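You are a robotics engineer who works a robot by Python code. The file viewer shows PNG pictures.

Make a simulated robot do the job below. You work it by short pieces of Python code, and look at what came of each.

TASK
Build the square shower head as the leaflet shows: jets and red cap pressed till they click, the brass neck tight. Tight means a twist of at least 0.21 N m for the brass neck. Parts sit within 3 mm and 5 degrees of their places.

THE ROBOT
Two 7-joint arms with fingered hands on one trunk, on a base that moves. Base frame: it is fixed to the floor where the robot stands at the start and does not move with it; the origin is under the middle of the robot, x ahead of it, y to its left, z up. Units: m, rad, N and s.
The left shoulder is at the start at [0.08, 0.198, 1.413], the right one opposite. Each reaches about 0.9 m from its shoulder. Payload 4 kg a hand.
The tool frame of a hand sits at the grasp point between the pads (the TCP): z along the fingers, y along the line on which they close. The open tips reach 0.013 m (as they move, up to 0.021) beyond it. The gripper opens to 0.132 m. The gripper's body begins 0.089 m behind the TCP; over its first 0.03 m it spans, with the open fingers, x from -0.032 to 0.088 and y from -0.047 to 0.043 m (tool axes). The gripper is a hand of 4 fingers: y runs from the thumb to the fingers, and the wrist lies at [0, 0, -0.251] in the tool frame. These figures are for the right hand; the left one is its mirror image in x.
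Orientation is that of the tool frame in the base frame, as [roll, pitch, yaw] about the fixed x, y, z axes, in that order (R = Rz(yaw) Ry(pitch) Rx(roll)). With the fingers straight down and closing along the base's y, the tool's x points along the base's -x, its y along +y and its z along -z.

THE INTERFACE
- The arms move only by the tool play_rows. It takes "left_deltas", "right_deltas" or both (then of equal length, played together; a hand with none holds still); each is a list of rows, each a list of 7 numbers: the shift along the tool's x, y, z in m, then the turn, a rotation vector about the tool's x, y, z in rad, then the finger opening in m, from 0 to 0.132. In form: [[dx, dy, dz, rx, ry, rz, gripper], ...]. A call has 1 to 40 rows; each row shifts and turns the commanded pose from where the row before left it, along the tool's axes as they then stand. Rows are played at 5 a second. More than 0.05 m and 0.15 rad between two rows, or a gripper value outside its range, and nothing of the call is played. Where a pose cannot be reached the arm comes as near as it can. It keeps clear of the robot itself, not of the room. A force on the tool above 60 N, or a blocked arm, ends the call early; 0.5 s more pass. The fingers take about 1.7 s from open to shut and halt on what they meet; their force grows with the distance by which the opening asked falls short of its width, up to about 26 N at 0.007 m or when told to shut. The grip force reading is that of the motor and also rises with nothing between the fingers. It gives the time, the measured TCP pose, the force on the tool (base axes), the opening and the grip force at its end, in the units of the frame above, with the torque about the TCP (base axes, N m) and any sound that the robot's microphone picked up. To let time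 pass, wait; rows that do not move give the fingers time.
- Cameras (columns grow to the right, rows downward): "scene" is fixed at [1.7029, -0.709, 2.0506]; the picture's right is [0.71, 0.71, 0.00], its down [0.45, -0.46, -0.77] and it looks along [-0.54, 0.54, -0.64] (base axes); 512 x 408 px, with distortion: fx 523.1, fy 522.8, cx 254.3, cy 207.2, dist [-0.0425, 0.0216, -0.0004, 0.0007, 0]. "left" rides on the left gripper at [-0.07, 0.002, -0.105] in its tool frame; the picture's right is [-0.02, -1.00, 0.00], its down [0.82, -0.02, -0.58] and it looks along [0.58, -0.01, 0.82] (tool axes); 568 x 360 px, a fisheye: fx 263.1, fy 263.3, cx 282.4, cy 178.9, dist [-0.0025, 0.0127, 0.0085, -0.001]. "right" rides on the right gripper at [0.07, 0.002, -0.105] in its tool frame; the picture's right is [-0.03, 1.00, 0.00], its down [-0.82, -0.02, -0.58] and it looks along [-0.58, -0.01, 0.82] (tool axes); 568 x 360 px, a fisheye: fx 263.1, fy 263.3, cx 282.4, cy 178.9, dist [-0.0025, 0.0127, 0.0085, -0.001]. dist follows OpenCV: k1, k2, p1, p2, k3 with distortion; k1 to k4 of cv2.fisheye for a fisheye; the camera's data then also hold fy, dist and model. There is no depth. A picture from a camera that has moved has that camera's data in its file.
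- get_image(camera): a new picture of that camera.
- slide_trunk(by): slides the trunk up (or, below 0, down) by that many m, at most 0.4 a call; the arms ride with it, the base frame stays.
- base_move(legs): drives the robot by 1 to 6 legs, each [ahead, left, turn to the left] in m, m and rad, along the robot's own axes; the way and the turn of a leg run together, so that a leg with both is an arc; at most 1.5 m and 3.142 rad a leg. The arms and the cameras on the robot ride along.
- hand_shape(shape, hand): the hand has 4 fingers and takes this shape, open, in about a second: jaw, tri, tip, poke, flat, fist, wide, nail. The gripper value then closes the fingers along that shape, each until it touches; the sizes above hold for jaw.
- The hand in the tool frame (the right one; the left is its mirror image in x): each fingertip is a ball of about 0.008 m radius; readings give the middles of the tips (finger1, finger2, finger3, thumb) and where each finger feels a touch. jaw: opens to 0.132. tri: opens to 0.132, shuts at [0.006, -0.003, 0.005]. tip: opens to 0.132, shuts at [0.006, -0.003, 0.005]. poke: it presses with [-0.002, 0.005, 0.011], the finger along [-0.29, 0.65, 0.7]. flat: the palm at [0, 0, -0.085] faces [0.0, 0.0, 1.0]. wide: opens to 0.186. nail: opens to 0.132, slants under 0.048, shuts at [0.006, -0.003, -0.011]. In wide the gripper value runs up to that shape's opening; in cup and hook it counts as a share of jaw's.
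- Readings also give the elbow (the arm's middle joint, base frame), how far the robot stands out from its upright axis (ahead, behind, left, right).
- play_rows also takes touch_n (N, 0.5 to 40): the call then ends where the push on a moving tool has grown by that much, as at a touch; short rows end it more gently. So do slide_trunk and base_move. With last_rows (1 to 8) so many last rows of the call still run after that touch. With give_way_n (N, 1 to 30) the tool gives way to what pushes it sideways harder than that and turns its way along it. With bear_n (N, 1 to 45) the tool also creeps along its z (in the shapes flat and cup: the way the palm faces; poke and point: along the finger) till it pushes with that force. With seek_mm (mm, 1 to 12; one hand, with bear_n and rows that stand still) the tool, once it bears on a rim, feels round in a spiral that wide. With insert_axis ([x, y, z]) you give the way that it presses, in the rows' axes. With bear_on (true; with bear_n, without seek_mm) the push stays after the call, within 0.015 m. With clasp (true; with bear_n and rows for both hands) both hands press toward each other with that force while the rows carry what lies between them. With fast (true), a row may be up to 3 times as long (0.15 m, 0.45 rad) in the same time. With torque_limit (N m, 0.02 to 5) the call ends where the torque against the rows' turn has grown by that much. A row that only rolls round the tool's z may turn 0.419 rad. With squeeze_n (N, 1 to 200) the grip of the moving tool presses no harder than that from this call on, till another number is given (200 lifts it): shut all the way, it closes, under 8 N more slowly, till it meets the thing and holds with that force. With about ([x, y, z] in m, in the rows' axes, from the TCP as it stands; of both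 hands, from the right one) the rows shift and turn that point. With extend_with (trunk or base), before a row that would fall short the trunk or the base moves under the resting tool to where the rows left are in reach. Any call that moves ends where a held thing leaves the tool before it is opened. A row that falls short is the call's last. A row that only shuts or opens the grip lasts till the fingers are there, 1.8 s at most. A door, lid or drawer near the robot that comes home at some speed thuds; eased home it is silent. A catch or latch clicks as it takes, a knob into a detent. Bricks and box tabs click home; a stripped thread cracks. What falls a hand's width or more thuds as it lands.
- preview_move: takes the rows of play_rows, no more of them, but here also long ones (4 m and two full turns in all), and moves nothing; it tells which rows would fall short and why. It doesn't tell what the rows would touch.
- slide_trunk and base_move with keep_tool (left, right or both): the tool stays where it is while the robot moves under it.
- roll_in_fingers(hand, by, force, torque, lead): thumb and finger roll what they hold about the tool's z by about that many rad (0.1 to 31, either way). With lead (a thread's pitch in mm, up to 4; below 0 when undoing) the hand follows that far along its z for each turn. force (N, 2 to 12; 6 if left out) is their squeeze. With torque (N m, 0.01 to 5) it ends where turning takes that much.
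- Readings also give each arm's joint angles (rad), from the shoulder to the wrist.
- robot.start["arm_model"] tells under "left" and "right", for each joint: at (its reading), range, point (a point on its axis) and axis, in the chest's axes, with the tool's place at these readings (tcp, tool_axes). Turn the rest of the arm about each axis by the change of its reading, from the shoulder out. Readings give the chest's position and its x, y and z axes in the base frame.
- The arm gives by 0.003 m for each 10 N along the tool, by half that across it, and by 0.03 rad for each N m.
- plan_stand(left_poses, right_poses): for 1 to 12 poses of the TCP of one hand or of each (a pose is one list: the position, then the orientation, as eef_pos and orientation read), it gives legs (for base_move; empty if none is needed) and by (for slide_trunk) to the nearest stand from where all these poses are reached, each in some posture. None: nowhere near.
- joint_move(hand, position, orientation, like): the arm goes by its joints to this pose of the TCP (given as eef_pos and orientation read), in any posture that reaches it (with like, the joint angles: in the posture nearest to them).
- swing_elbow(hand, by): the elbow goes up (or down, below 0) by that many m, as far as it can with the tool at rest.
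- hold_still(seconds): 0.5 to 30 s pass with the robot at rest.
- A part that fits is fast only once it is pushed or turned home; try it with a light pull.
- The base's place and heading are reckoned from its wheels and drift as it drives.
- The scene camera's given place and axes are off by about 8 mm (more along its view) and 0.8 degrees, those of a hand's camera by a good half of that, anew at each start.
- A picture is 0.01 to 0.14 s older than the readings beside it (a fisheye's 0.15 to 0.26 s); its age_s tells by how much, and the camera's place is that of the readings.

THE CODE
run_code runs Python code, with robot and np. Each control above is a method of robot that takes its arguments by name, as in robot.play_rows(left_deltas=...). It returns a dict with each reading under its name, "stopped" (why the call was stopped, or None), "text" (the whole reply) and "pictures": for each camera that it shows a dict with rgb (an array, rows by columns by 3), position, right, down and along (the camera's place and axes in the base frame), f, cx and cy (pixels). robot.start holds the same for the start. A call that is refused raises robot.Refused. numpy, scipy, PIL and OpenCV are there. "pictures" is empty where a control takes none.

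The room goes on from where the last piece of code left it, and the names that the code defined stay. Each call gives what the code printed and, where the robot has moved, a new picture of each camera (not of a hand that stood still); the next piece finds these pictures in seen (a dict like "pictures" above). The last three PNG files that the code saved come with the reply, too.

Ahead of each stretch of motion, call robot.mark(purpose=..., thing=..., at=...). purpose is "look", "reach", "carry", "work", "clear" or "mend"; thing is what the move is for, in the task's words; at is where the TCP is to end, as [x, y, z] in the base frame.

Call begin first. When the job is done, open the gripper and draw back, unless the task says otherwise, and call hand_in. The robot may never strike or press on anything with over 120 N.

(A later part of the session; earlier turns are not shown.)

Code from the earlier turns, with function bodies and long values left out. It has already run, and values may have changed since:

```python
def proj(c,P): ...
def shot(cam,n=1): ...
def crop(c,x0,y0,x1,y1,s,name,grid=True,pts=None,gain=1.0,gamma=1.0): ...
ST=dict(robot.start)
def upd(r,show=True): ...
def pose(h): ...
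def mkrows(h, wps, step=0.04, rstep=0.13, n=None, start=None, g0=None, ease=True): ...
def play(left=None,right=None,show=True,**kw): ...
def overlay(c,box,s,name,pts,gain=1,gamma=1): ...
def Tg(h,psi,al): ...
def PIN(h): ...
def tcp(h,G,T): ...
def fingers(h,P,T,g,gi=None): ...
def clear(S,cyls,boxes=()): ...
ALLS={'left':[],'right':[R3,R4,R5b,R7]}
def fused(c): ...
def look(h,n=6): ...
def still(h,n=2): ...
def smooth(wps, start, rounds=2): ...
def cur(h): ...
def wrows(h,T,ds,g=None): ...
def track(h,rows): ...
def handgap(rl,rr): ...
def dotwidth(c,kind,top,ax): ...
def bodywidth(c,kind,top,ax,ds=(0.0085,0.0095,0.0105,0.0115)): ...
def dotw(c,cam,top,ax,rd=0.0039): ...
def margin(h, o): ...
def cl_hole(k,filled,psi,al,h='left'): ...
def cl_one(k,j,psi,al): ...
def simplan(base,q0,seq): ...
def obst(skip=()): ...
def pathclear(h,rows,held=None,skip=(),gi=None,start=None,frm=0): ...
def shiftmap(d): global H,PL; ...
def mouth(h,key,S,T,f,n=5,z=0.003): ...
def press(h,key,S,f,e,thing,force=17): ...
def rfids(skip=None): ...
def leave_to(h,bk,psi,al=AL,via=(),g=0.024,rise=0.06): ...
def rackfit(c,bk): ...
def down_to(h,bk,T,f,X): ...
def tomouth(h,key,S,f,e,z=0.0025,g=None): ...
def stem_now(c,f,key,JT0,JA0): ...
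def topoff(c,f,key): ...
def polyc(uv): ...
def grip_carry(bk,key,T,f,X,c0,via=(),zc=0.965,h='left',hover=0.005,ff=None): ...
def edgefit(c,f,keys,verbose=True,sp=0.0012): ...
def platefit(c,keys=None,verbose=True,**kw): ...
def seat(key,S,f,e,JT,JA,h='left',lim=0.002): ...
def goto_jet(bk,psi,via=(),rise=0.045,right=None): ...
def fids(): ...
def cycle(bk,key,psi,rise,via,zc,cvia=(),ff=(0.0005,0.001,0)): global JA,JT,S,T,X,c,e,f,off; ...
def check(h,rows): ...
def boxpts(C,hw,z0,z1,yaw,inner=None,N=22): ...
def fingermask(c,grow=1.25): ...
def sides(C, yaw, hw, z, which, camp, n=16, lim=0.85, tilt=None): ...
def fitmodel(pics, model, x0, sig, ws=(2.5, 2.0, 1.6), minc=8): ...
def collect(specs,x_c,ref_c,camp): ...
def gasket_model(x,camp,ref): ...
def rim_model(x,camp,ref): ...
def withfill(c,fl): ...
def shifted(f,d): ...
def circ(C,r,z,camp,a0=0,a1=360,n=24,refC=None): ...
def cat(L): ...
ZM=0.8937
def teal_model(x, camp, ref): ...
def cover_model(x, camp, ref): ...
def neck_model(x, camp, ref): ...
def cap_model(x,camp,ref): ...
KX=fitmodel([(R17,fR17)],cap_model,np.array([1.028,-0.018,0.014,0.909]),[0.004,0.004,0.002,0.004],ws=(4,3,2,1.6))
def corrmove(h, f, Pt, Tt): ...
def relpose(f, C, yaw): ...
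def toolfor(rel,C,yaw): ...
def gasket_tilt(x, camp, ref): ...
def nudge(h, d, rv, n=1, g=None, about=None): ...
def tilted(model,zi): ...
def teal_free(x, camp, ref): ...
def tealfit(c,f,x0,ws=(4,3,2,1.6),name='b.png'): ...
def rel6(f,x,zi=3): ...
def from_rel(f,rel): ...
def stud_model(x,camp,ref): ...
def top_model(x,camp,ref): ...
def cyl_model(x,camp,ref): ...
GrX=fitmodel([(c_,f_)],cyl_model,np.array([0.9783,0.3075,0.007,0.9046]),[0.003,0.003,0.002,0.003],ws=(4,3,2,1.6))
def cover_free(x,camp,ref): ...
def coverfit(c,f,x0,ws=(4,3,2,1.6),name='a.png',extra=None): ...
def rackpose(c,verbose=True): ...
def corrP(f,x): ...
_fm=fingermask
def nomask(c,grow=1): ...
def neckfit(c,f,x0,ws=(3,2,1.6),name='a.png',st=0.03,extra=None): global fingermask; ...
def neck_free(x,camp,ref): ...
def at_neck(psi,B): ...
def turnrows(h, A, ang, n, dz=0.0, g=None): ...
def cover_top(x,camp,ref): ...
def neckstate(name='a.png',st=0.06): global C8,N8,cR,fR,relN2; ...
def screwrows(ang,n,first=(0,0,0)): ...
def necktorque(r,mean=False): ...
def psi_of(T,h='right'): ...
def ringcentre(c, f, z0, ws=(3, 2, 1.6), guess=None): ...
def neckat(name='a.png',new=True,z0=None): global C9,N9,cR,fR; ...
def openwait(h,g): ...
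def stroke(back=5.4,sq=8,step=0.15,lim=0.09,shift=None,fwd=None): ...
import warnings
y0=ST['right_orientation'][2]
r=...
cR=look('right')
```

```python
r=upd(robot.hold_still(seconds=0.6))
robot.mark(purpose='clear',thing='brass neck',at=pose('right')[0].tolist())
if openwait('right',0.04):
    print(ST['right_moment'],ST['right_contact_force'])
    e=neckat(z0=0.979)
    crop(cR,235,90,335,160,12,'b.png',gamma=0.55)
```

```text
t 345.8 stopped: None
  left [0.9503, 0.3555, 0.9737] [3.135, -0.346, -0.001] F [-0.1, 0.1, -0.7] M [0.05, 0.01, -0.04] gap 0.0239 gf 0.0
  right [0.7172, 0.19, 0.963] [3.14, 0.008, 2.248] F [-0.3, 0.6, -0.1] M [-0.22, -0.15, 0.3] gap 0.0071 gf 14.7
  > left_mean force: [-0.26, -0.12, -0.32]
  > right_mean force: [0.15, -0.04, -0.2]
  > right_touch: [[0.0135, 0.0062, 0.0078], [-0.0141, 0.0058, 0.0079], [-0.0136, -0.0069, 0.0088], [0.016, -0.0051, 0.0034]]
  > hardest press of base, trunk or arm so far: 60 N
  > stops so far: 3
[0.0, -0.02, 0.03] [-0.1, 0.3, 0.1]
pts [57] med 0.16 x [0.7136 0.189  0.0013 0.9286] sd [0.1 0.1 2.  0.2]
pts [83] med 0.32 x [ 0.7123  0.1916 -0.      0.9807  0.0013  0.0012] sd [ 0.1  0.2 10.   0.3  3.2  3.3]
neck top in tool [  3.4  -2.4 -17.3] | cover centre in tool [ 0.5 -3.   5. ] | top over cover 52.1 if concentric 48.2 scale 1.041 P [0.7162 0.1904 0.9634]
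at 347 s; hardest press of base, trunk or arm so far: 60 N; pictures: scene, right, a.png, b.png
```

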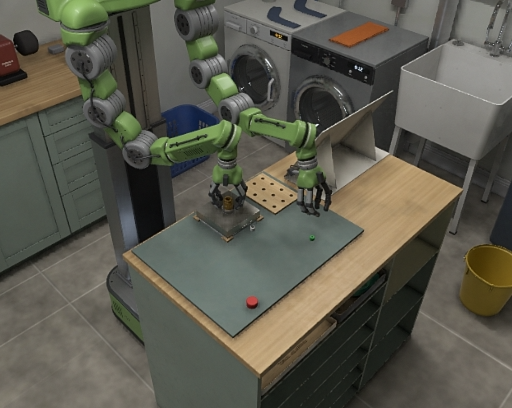

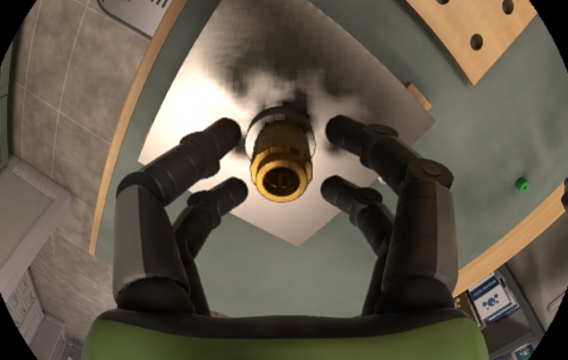

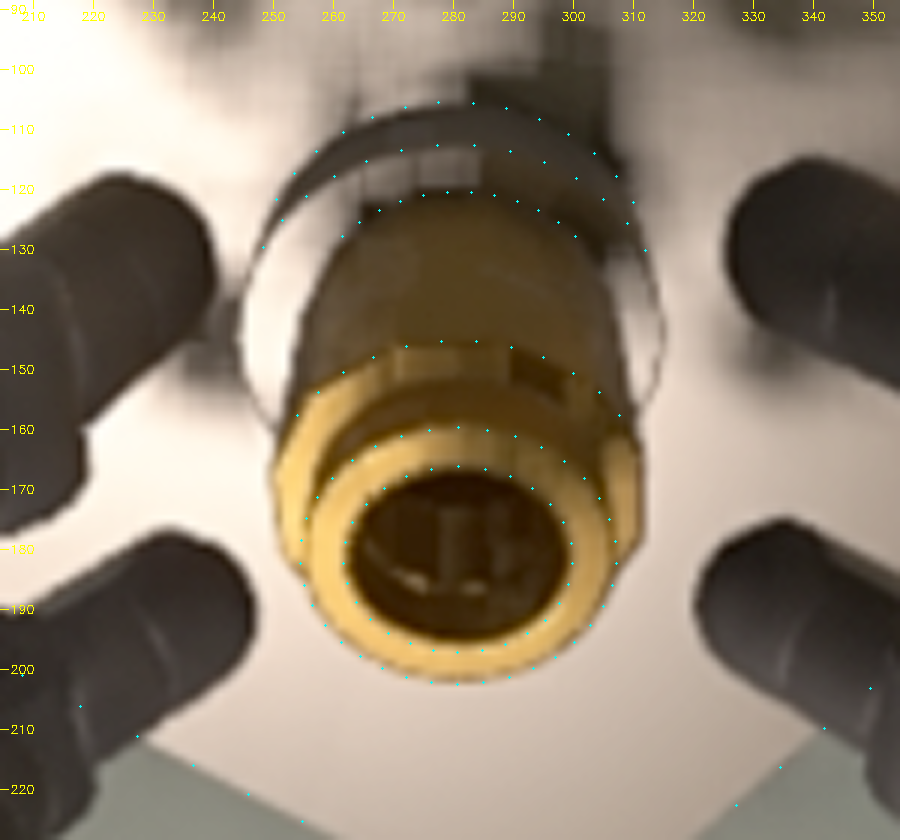

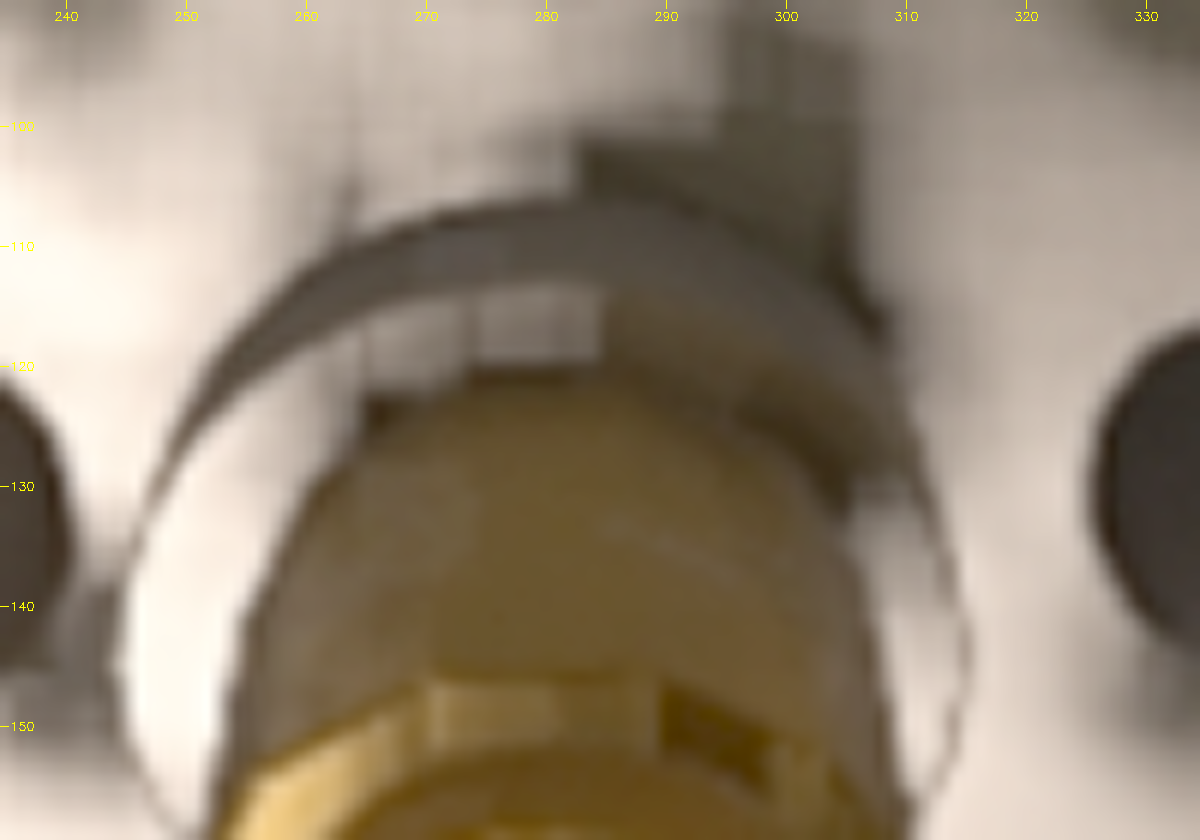

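```python
c_=[c for c in ALLS['right'] if abs(c['P'][0]-0.923)<0.002 and abs(c['P'][2]-0.9759)<0.002][0]; f_=fused(c_)
K1=fitmodel([(c_,f_)],cap_model,KX,[0.004,0.004,0.002,0.003],ws=(5,4,3,2,1.6))
P0,T0=pose('right'); Tk=Tg('right',178,22); Pk=tcp('right',[K1[0],K1[1],0.905+0.028],Tk)
w=smooth([(P0+[0,0,0.042],Tg('right',133,3),0.04),(np.array([0.80,0.13,1.015]),Tg('right',155,12),0.044),(Pk+[-0.04,0.02,0.035],Tk,0.046),(Pk,Tk,0.046)],cur('right'))
rr=mkrows('right',w,step=0.035,rstep=0.14); n=len(rr); rr+=[[0]*6+[0.046]]*2
Tl=Tg('left',180,18); Pl=tcp('left',[GrX[0],GrX[1],0.903+0.016],Tl)
rl=[[0]*6+[0.024]]*(n-5)+mkrows('left',smooth([(Pl+[-0.004,0.005,0.02],Tl,0.024),(Pl,Tl,0.024)],cur('left')),n=5)+[[0]*6+[0.024]]*2
print(check('right',rr),check('left',rl),handgap(rl,rr)); print([np.round(p,3).tolist() for p,t,_ in track('right',rr)])
print(min(clear(fingers('right',p,t,g),{'neck':(0.7145,0.1892,0.0128,0.981)})[0] for p,t,g in track('right',rr)))
```

```text
pts [33] med 0.06 x [ 1.0308 -0.0183  0.0158  0.9103] sd [0.3 0.1 0.1 0.3]
16 rows; every row is in reach | q end [ 0.01  0.99 -0.07  0.54  2.78  1.27  1.25] nearest link point [0.084 0.195] max|q6| 2.83 err 0.0000
16 rows; every row is in reach | q end [-0.13  0.67  0.22  0.68  0.39 -1.5  -0.99] nearest link point [0.134 0.194] max|q6| 1.79 err 0.0000
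True True [0.09 0.09 0.09 0.1  0.11 0.12 0.14 0.15 0.17 0.19 0.19 0.2  0.2  0.2
 0.2  0.2 ]
[[0.718, 0.19, 0.98], [0.733, 0.178, 1.003], [0.758, 0.16, 1.01], [0.785, 0.141, 1.013], [0.813, 0.122, 1.012], [0.841, 0.104, 1.008], [0.869, 0.087, 1.003], [0.897, 0.069, 0.998], [0.925, 0.051, 0.993], [0.953, 0.034, 0.988], [0.982, 0.016, 0.983], [1.009, 0.0, 0.972], [1.034, -0.013, 0.955], [1.046, -0.019, 0.944], [1.046, -0.019, 0.944], [1.046, -0.019, 0.944]]
0.00900070913465583
at 347 s; hardest press of base, trunk or arm so far: 60 N; pictures: scene
```

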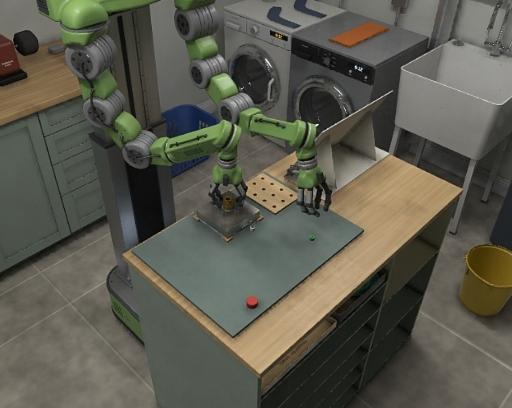

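```python
s0=(P0+[0,0,0.03],T0)
w=smooth([(P0+[0.015,-0.01,0.048],Tg('right',137,5),0.04),(np.array([0.80,0.13,1.015]),Tg('right',155,12),0.044),(Pk+[-0.04,0.02,0.035],Tk,0.046),(Pk,Tk,0.046)],(*s0,0.04))
rr=wrows('right',T0,[(0,0,0.012),(0,0,0.018)],0.04)+mkrows('right',w,step=0.035,rstep=0.14,start=s0,g0=0.04); n=len(rr); rr+=[[0]*6+[0.046]]*2
rl=[[0]*6+[0.024]]*(n-5)+mkrows('left',smooth([(Pl+[-0.004,0.005,0.02],Tl,0.024),(Pl,Tl,0.024)],cur('left')),n=5)+[[0]*6+[0.024]]*2
assert check('right',rr) and check('left',rl)
robot.mark(purpose='reach',thing='green insert (left hand); red cap (right hand)',at=Pl.tolist())
r=play(left=rl,right=rr); print(r['left_fingertips'],r['right_fingertips'],r['right_joint angles'],r['chest position'])
cL=look('left'); fL=fused(cL); cR=look('right'); fR=fused(cR)
Gr1=fitmodel([(cL,fL)],cyl_model,GrX,[0.004,0.004,0.001,0.002],ws=(6,4,3,2,1.6)); G=fL['P']+fL['T']@PIN('left'); print('pinch',G)
u,v=proj(fL,[Gr1[0],Gr1[1],0.9])[0].astype(int); overlay(cL,(u-50,v-35,u+50,v+45),10,'a.png',proj(fL,cyl_model(Gr1,fL['position'],Gr1)[0]),gamma=0.7)
K2=fitmodel([(cR,fR)],cap_model,K1,[0.004,0.004,0.001,0.002],ws=(6,4,3,2,1.6)); print('pinch',fR['P']+fR['T']@PIN('right'))
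u,v=proj(fR,[K2[0],K2[1],0.9])[0].astype(int); overlay(cR,(u-60,v-50,u+60,v+60),8,'b.png',proj(fR,cap_model(K2,fR['position'],K2)[0]),gamma=0.7)
cS=shot('scene',8); crop(cS,190,180,270,245,12,'c.png')
```

```text
18 rows; every row is in reach | q end [ 0.01  0.98 -0.03  0.51  2.78  1.26  1.25] nearest link point [0.087 0.193] max|q6| 2.83 err 0.0000
18 rows; every row is in reach | q end [-0.13  0.67  0.22  0.68  0.39 -1.5  -0.99] nearest link point [0.134 0.194] max|q6| 1.79 err 0.0000
t 351.7 stopped: None
  left [0.9932, 0.31, 0.9291] [-3.139, -0.32, -0.003] F [0.4, -0.4, -0.6] M [0.04, 0.01, 0.01] gap 0.0239 gf 0.0
  right [1.046, -0.0191, 0.9429] [3.138, 0.383, 3.111] F [0.1, 1.1, 0.9] M [0.02, -0.01, 0.0] gap 0.0456 gf 0.1
  > left_mean force: [0.25, 0.17, -0.27]
  > right_mean force: [0.34, 0.07, -0.04]
  > left joints allow a turn about the tool's z of: [1.92, -4.014]
  > right joints allow a turn about the tool's z of: [1.745, -4.189]
  > hardest press of base, trunk or arm so far: 60 N
  > stops so far: 3
[[-0.0174, 0.02, 0.0056], [0.0173, 0.0208, 0.0048], [0.0178, -0.0208, 0.0051], [-0.0183, -0.02, 0.0058]] [[0.0171, 0.0301, 0.005], [-0.0182, 0.0323, 0.005], [-0.0185, -0.0305, 0.0054], [0.0179, -0.0308, 0.0057]] [0.01, 0.948, -0.009, 0.532, 2.784, 1.276, 1.229] [0.2811, 0.1911, 1.4157]
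pts [36] med 0.14 x [0.9775 0.309  0.0076 0.904 ] sd [0.1 0.1 0.1 0.2]
pinch [0.97811649 0.30916597 0.91867185]
pts [42] med 0.09 x [ 1.0293 -0.0177  0.0157  0.9101] sd [0.2 0.1 0.1 0.2]
pinch [ 1.03110093 -0.01849855  0.93249422]
at 352 s; hardest press of base, trunk or arm so far: 60 N; pictures: scene, right, left, a.png, b.png, c.png
```

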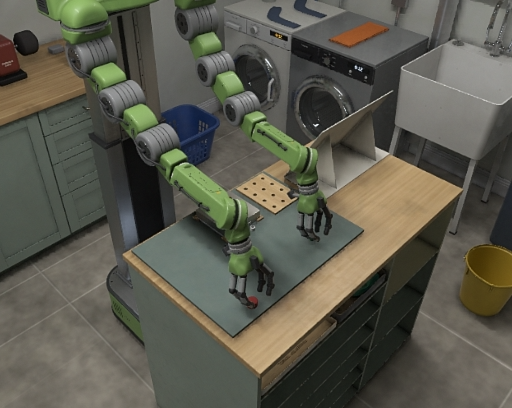

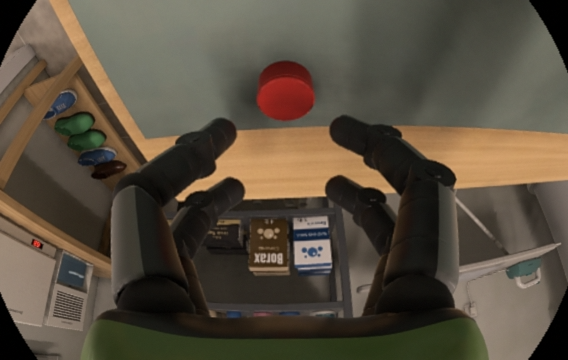

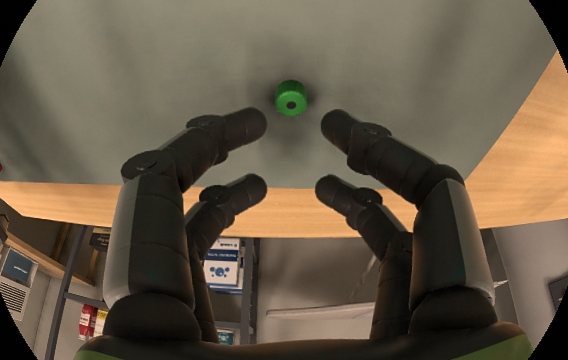

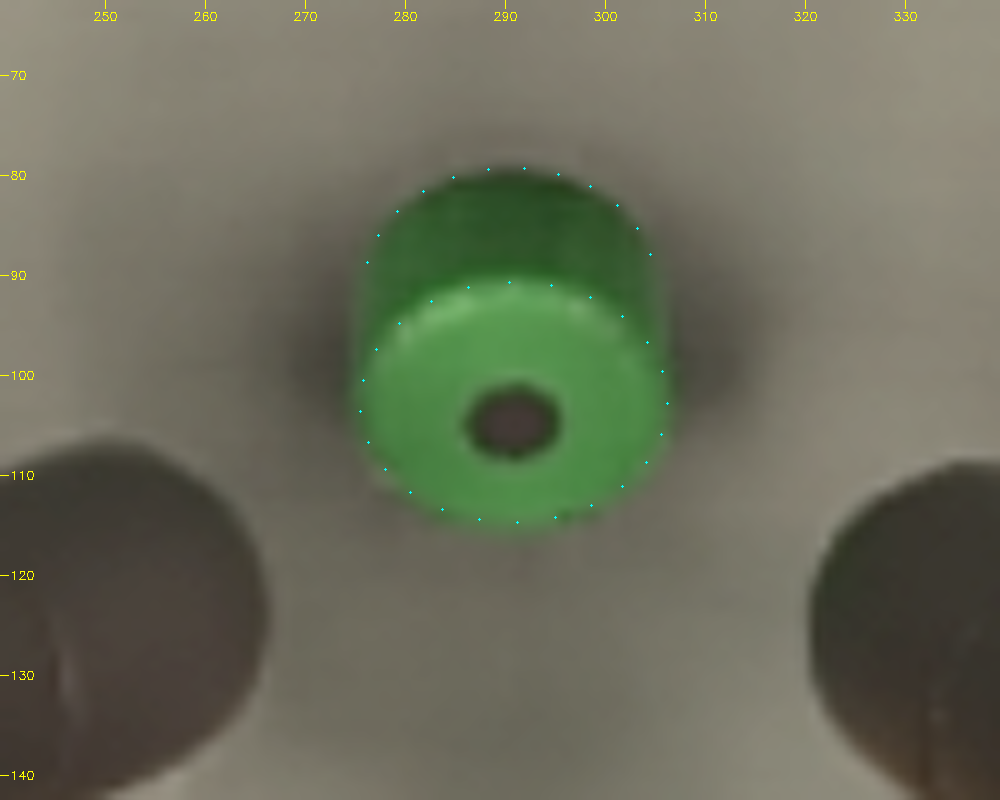

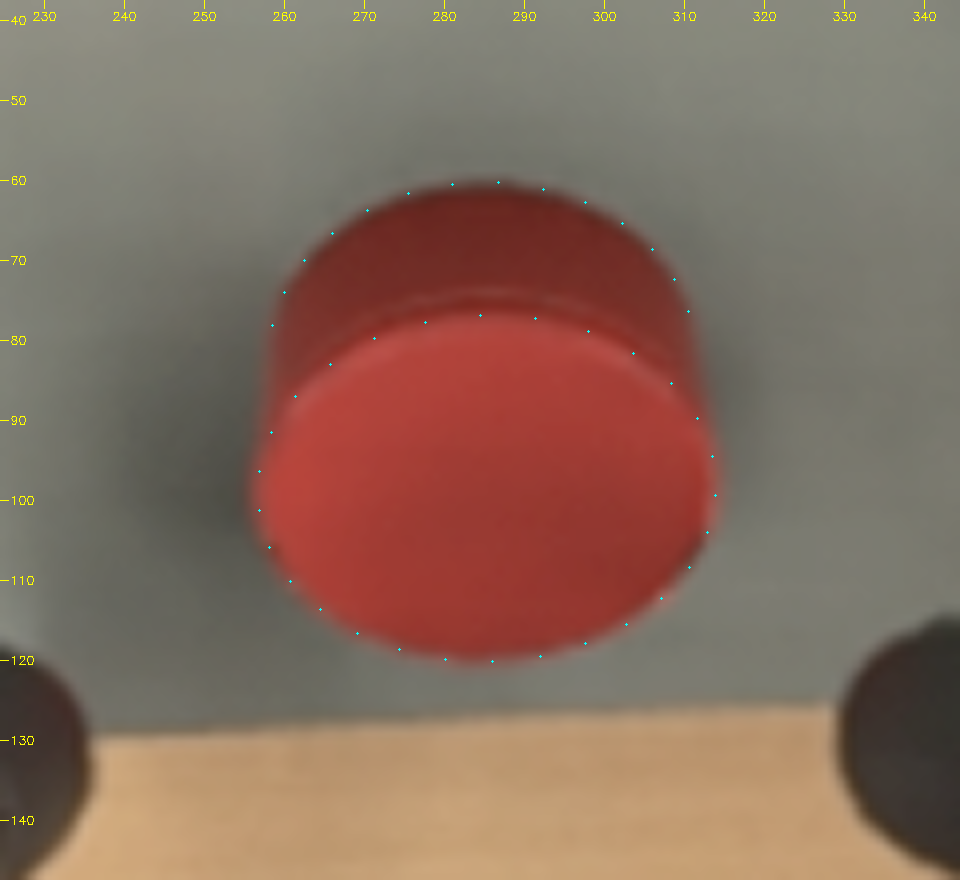

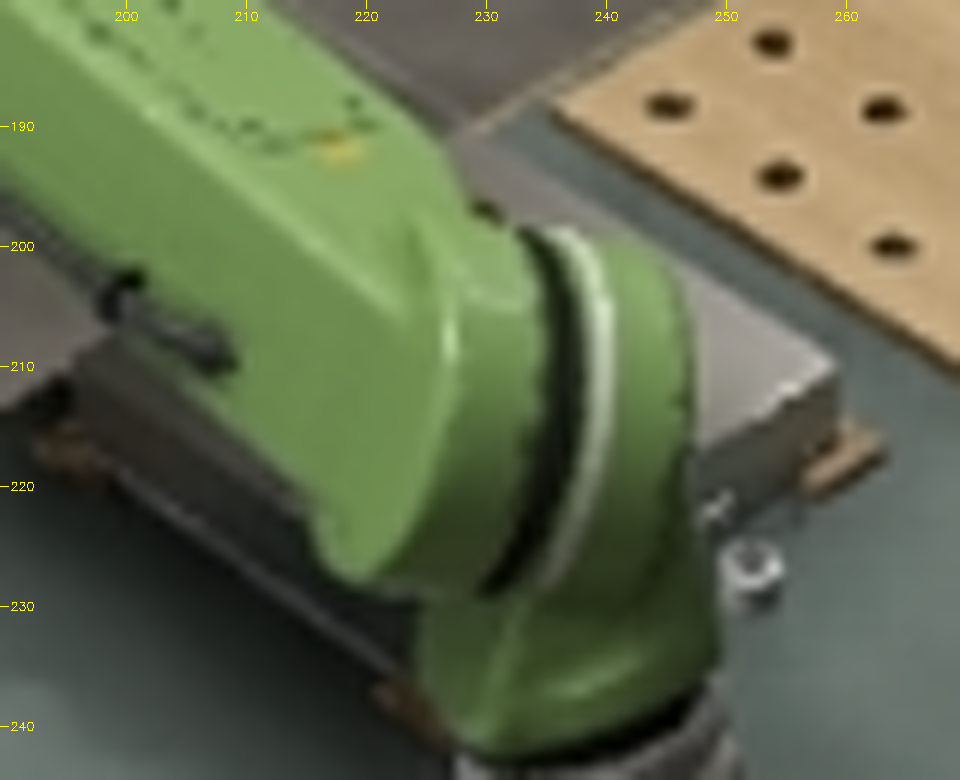

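```python
def descend_rows(h,f,X,split=(0.45,0.35,0.12,0.08)):
    G=f['P']+f['T']@PIN(h); d=np.array(X)-G; P,T=pose(h)
    return wrows(h,T,[(d[0],d[1],d[2]*split[0])]+[(0,0,d[2]*s) for s in split[1:]])+still(h,2)
rl=descend_rows('left',fL,[Gr1[0],Gr1[1],ZM+0.0098]); rr=descend_rows('right',fR,[K2[0],K2[1],ZM+0.0115])
assert check('right',rr) and check('left',rl)
robot.mark(purpose='reach',thing='green insert (left hand); red cap (right hand)',at=tcp('left',[Gr1[0],Gr1[1],ZM+0.0098],pose('left')[1]).tolist())
r=play(left=rl,right=rr,touch_n=3)
cL=look('left'); fL=fused(cL); cR=look('right'); fR=fused(cR)
Gr2=fitmodel([(cL,fL)],cyl_model,Gr1,[0.004,0.004,0.001,0.002],ws=(5,4,3,2,1.6)); G=fL['P']+fL['T']@PIN('left'); print('pinch-green',((G-[Gr2[0],Gr2[1],ZM])*1000).round(1))
u,v=proj(fL,[Gr2[0],Gr2[1],0.9])[0].astype(int); overlay(cL,(u-50,v-35,u+50,v+45),10,'a.png',proj(fL,cyl_model(Gr2,fL['position'],Gr2)[0]),gamma=0.7)
K3=fitmodel([(cR,fR)],cap_model,K2,[0.004,0.004,0.001,0.002],ws=(5,4,3,2,1.6)); print('pinch-cap',((fR['P']+fR['T']@PIN('right')-[K3[0],K3[1],ZM])*1000).round(1))
u,v=proj(fR,[K3[0],K3[1],0.9])[0].astype(int); overlay(cR,(u-60,v-50,u+60,v+60),8,'b.png',proj(fR,cap_model(K3,fR['position'],K3)[0]),gamma=0.7)
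```

```text
6 rows; every row is in reach | q end [ 0.01  1.09 -0.21  0.45  2.83  1.1   1.3 ] nearest link point [0.221 0.2  ] max|q6| 1.18 err 0.0026
6 rows; every row is in reach | q end [-0.14  0.68  0.17  0.68  0.36 -1.44 -1.01] nearest link point [0.181 0.183] max|q6| 1.47 err 0.0000
t 354.3 stopped: None
  left [0.9921, 0.3101, 0.9155] [-3.138, -0.32, -0.003] F [0.8, 0.6, 0.0] M [-0.04, 0.0, -0.03] gap 0.0239 gf 0.1
  right [1.0432, -0.0173, 0.9174] [3.138, 0.381, 3.111] F [0.8, 0.3, -0.8] M [0.01, 0.0, 0.02] gap 0.0456 gf 0.1
  > left_mean force: [0.18, 0.09, -0.1]
  > right_mean force: [0.12, 0.05, 0.12]
  > left joints allow a turn about the tool's z of: [1.92, -4.014]
  > right joints allow a turn about the tool's z of: [1.571, -4.363]
  > hardest press of base, trunk or arm so far: 60 N
  > stops so far: 3
pts [36] med 0.1 x [0.978  0.3097 0.0078 0.904 ] sd [0.1 0.1 0.1 0.2]
pinch-green [-1.1  0.3 11.5]
pts [42] med 0.1 x [ 1.0283 -0.0169  0.0156  0.9101] sd [0.1 0.1 0.1 0.1]
pinch-cap [-0.6  0.2 12.1]
at 354 s; hardest press of base, trunk or arm so far: 60 N; pictures: scene, right, left, a.png, b.png
```

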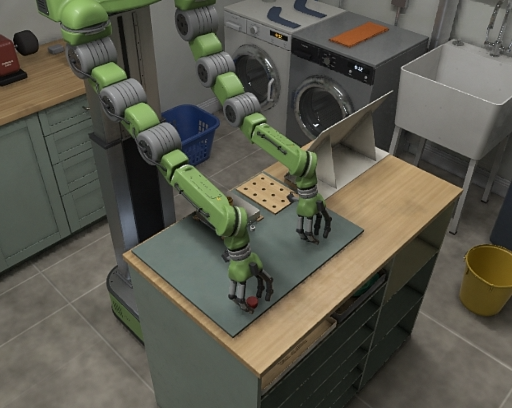

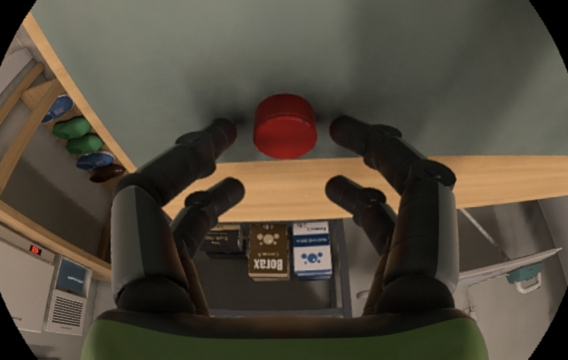

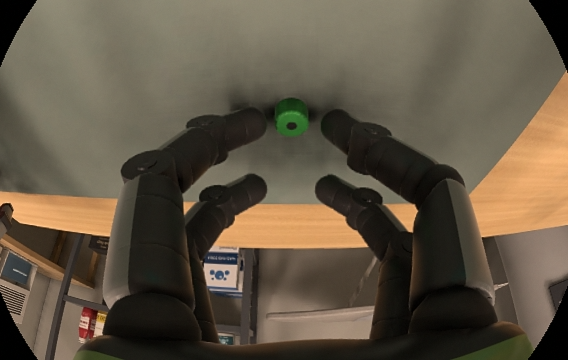

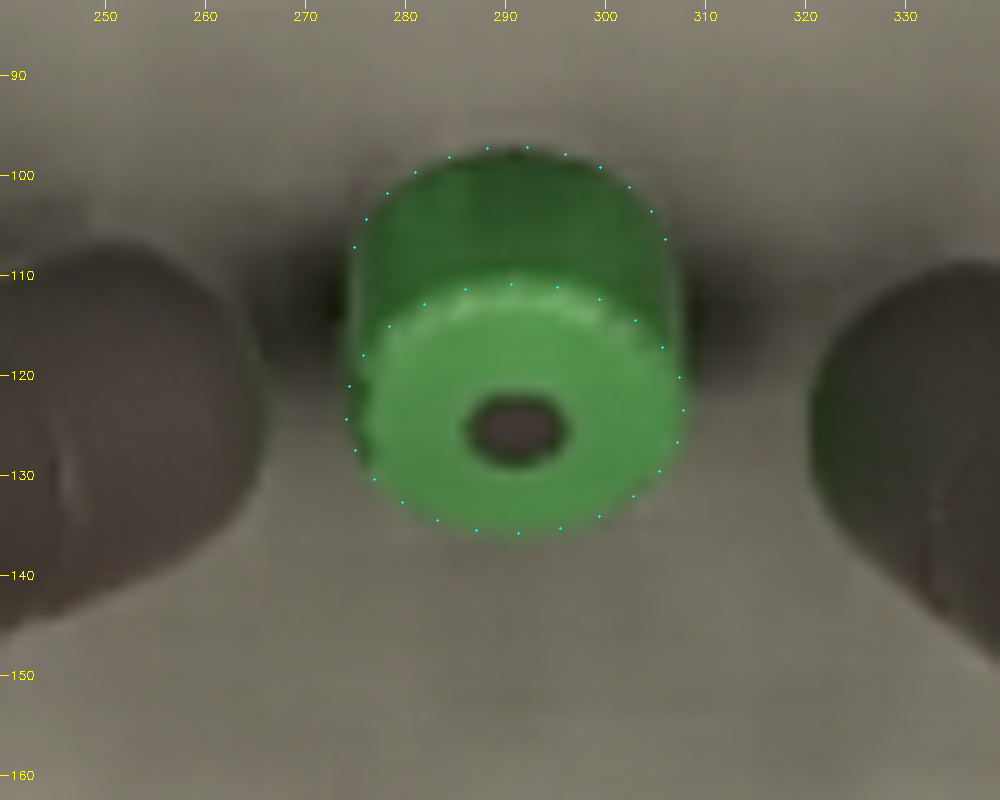

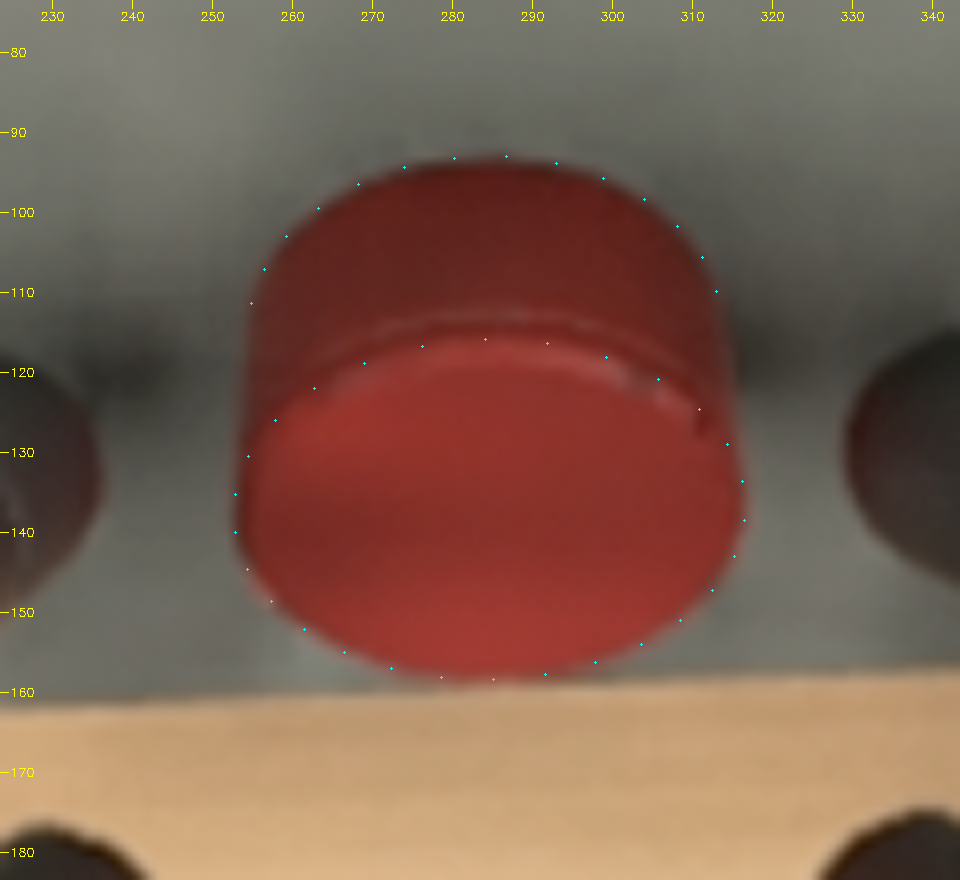

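```python
rl=wrows('left',pose('left')[1],[(0.0009,-0.0002,-0.001),(0,0,-0.0009)])+still('left',2)
rr=wrows('right',pose('right')[1],[(0.0014,-0.0002,-0.001),(0,0,-0.0008)])+still('right',2)
r=play(left=rl,right=rr,touch_n=2.5,show=False); print(r['stopped'],r['left_eef_pos'],r['right_eef_pos'],r.get('left_touch'),r.get('right_touch'))
cL=look('left'); fL=fused(cL); cR=look('right'); fR=fused(cR)
Gr2=fitmodel([(cL,fL)],cyl_model,Gr2,[0.004,0.004,0.001,0.002],ws=(4,3,2,1.6)); el=(fL['P']+fL['T']@PIN('left')-[Gr2[0],Gr2[1],ZM])*1000; print('pinch-green',el.round(1))
K3=fitmodel([(cR,fR)],cap_model,K3,[0.004,0.004,0.001,0.002],ws=(4,3,2,1.6)); er=(fR['P']+fR['T']@PIN('right')-[K3[0],K3[1],ZM])*1000; print('pinch-cap',er.round(1))
if 8.7<el[2]<10.4 and abs(el[0])<1.5 and 9<er[2]<11.8 and -0.5<er[0]<2.2:
    r=play(left=[[0]*6+[0.005]]*3,right=[[0]*6+[0.014]]*3,squeeze_n=18); print(r['left_fingertips'],r['right_fingertips'])
    cL=look('left'); cR=look('right'); crop(cL,240,80,340,160,10,'a.png',gamma=0.7); crop(cR,225,75,345,185,8,'b.png',gamma=0.7)
```

```text
None [0.9931, 0.3091, 0.9128] [1.0441, -0.0176, 0.9155] None None
pts [36] med 0.18 x [0.9774 0.3089 0.0075 0.904 ] sd [0.2 0.1 0.1 0.2]
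pinch-green [ 0.9 -0.5  8.7]
pts [42] med 0.1 x [ 1.0276 -0.017   0.0156  0.9101] sd [0.1 0.1 0.1 0.1]
pinch-cap [ 1.2  0.2 10.6]
at 355 s; hardest press of base, trunk or arm so far: 60 N; pictures: scene
```

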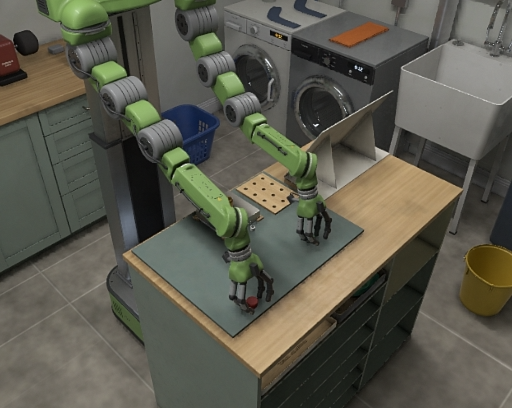

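```python
r=play(left=[[0]*6+[0.005]]*3,right=[[0]*6+[0.014]]*3,squeeze_n=18); print(r['left_fingertips'],r['right_fingertips'])
cL=look('left'); cR=look('right'); crop(cL,240,80,340,160,10,'a.png',gamma=0.7); crop(cR,225,75,345,185,8,'b.png',gamma=0.7)
fL=fused(cL); fR=fused(cR)
def nofit(f,*a,**k):
    global fingermask
    fingermask=nomask
    try: return f(*a,**k)
    finally: fingermask=_fm
def cyl_held(x,camp,ref): return cat([circ(x[:2],x[2],ZM,camp,-55,55,10,ref),circ(x[:2],x[2],x[3],camp,-55,55,10,ref),circ(x[:2],x[2],x[3],camp,130,230,10,ref)])
Gr3=nofit(fitmodel,[(cL,fL)],cyl_held,Gr2,[0.003,0.003,0.0002,0.001],ws=(4,3,2,1.6)); K4=nofit(fitmodel,[(cR,fR)],cyl_held,K3,[0.003,0.003,0.0002,0.001],ws=(4,3,2,1.6))
print(fL['T'].T@(np.r_[Gr3[:2],ZM+0.009]-fL['P']),fR['T'].T@(np.r_[K4[:2],ZM+0.011]-fR['P']))
```

```text
t 356.6 stopped: None
  left [0.9931, 0.3091, 0.9129] [-3.138, -0.32, -0.003] F [0.7, 0.0, 0.2] M [-0.02, 0.01, 0.0] gap 0.0099 gf 18.3
  right [1.0441, -0.0176, 0.9156] [3.138, 0.383, 3.111] F [-0.7, 0.8, -0.5] M [-0.01, -0.01, 0.01] gap 0.0233 gf 17.6
  > left_mean force: [-0.1, -0.19, 0.46]
  > left_touch: [[-0.0192, 0.0074, 0.0055], -, -, [-0.0189, -0.0071, 0.0048]]
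  > right_mean force: [0.21, -0.01, -0.02]
  > right_touch: [[0.0182, 0.0149, 0.0038], -, -, [0.0184, -0.0145, 0.0036]]
  > left joints allow a turn about the tool's z of: [1.92, -4.014]
  > right joints allow a turn about the tool's z of: [1.571, -4.363]
  > hardest press of base, trunk or arm so far: 60 N
  > stops so far: 3
[[-0.0182, 0.0133, 0.0056], [0.0184, 0.0049, 0.0023], [0.0184, -0.0047, 0.0025], [-0.0185, -0.0126, 0.0051]] [[0.0183, 0.021, 0.0054], [-0.019, 0.0058, 0.0005], [-0.0181, -0.005, 0.0003], [0.0179, -0.0193, 0.0051]]
pts [30] med 0.12 x [0.9772 0.3087 0.0077 0.9041] sd [0.1 0.1 0.1 0.2]
pts [30] med 0.12 x [ 1.0294 -0.0173  0.0158  0.9105] sd [0.2 0.1 0.1 0.1]
[-0.01900392 -0.00023188  0.00444158] [ 0.01732328 -0.00041144  0.00494162]
at 357 s; hardest press of base, trunk or arm so far: 60 N; pictures: scene, right, left, a.png, b.png
```

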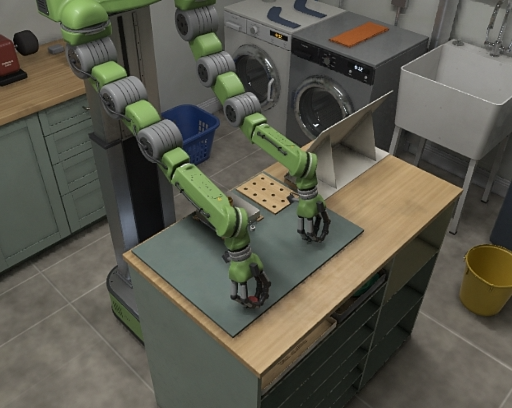

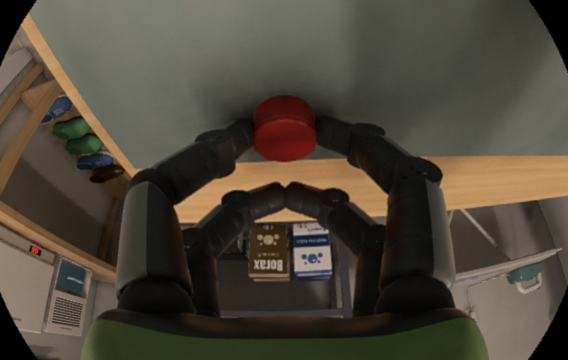

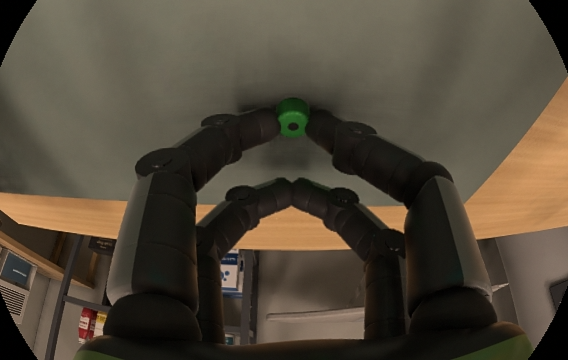

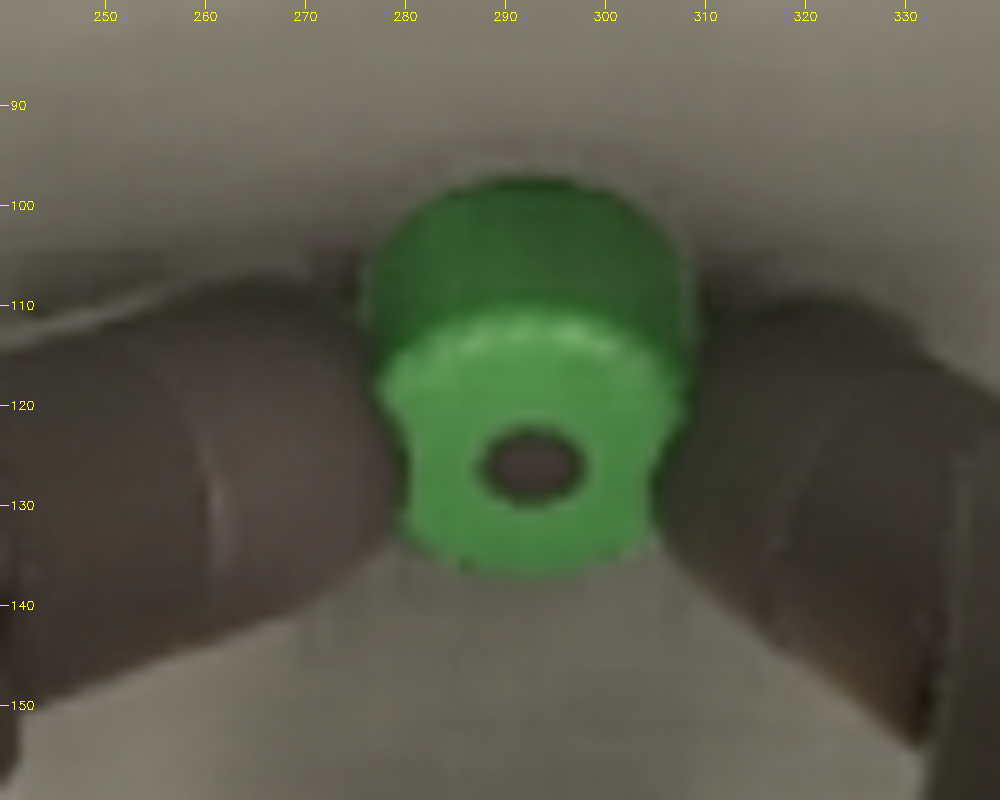

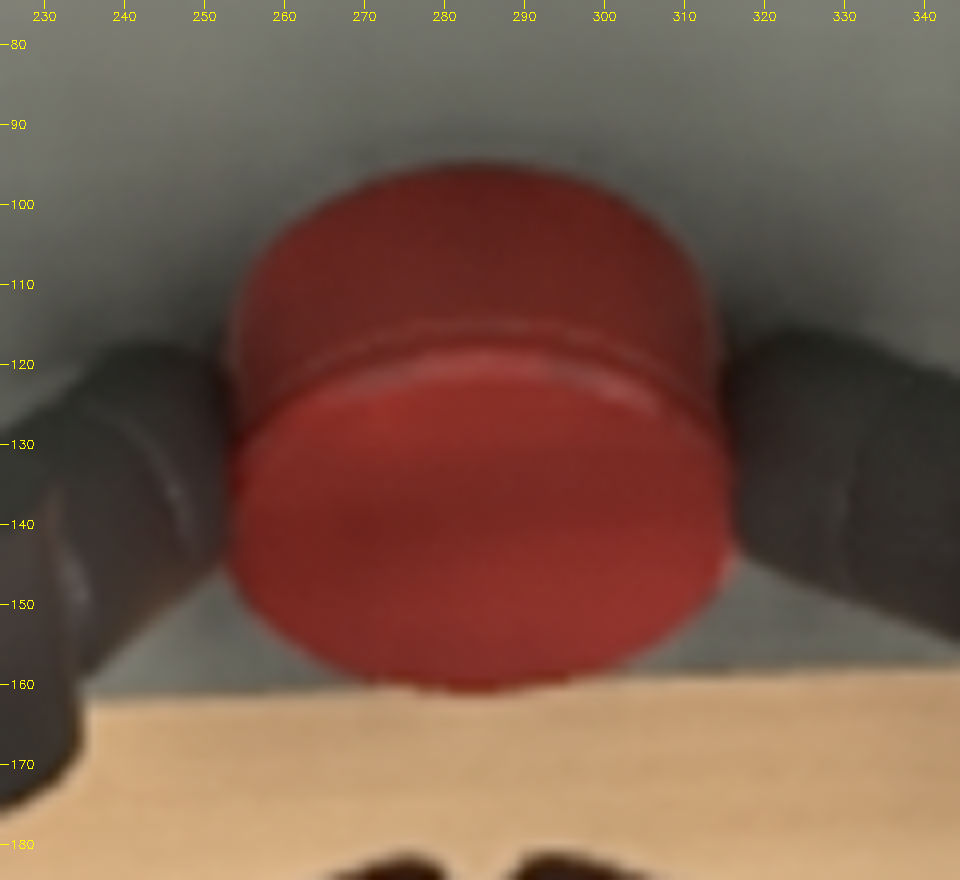

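```python
relGr=relpose(fL,[Gr3[0],Gr3[1],ZM],0); relK=relpose(fR,[K4[0],K4[1],ZM],0)
P0,T0=pose('left'); Pe,Te=toolfor(relGr,[0.7155,0.1882,0.990],0); g=0.005
w=smooth([(P0+[-0.005,0,0.05],T0,g),(np.array([0.86,0.26,1.02]),T0,g),(Pe+[0.005,0.003,0.018],Te,g),(Pe,Te,g)],(P0+[0,0,0.008],T0,g))
rl=wrows('left',T0,[(0,0,0.008)],g)+mkrows('left',w,step=0.03,start=(P0+[0,0,0.008],T0),g0=g); n=len(rl); rl+=[[0]*6+[g]]*2
P1,T1_=pose('right'); g=0.014; Pw,Tw=toolfor(relK,[0.91,-0.005,0.985],np.radians(10))
w=smooth([(P1+[-0.008,0,0.04],T1_,g),(Pw,Tw,g)],(P1+[0,0,0.008],T1_,g))
rr=wrows('right',T1_,[(0,0,0.008)],g)+mkrows('right',w,n=9,start=(P1+[0,0,0.008],T1_),g0=g); rr+=[[0]*6+[g]]*(len(rl)-len(rr))
print(handgap(rl,rr)); print([np.round(p+t@relGr[0],3).tolist() for p,t,_ in track('left',rl)])
assert check('left',rl) and check('right',rr)
robot.mark(purpose='carry',thing='green insert',at=Pe.tolist())
r=play(left=rl,right=rr)
cL=look('left'); fL=fused(cL); print(fL['P']); crop(cL,220,30,370,160,7,'a.png',gamma=0.7)
```

```text
[0.21 0.21 0.2  0.2  0.19 0.18 0.17 0.16 0.15 0.14 0.14 0.14 0.14 0.14
 0.14 0.14]
[[0.976, 0.309, 0.902], [0.975, 0.309, 0.916], [0.963, 0.306, 0.94], [0.942, 0.298, 0.957], [0.917, 0.289, 0.968], [0.893, 0.279, 0.979], [0.869, 0.27, 0.989], [0.844, 0.259, 0.997], [0.82, 0.247, 1.002], [0.795, 0.233, 1.004], [0.771, 0.219, 1.005], [0.746, 0.206, 1.006], [0.723, 0.192, 1.0], [0.716, 0.188, 0.99], [0.716, 0.188, 0.99], [0.716, 0.188, 0.99]]
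16 rows; every row is in reach | q end [-0.6  -0.31  0.88  1.51  0.64 -2.28 -0.22] nearest link point [0.062 0.204] max|q6| 2.31 err 0.0000
16 rows; every row is in reach | q end [0.01 0.24 0.51 1.25 2.56 1.97 0.77] nearest link point [0.118 0.199] max|q6| 1.97 err 0.0000
t 360.7 stopped: None
  left [0.7334, 0.1892, 1.0098] [-3.139, -0.312, 0.001] F [-0.2, -0.2, 0.3] M [-0.03, 0.01, -0.01] gap 0.0099 gf 17.9
  right [0.9233, -0.0023, 1.0047] [3.139, 0.381, -3.001] F [0.1, -0.6, 0.2] M [-0.01, 0.02, -0.03] gap 0.0233 gf 18.2
  > left_mean force: [-0.21, 0.03, -0.11]
  > left_touch: [[-0.0191, 0.007, 0.0058], -, -, [-0.0192, -0.007, 0.0041]]
  > right_mean force: [0.03, -0.19, 0.01]
  > right_touch: [[0.0174, 0.0158, 0.0037], -, -, [0.0182, -0.0153, 0.0036]]
  > left joints allow a turn about the tool's z of: [2.793, -3.316]
  > right joints allow a turn about the tool's z of: [2.269, -3.84]
  > hardest press of base, trunk or arm so far: 60 N
  > stops so far: 3
[0.73314375 0.18892049 1.00979722]
at 361 s; hardest press of base, trunk or arm so far: 60 N; pictures: scene, right, left, a.png
```

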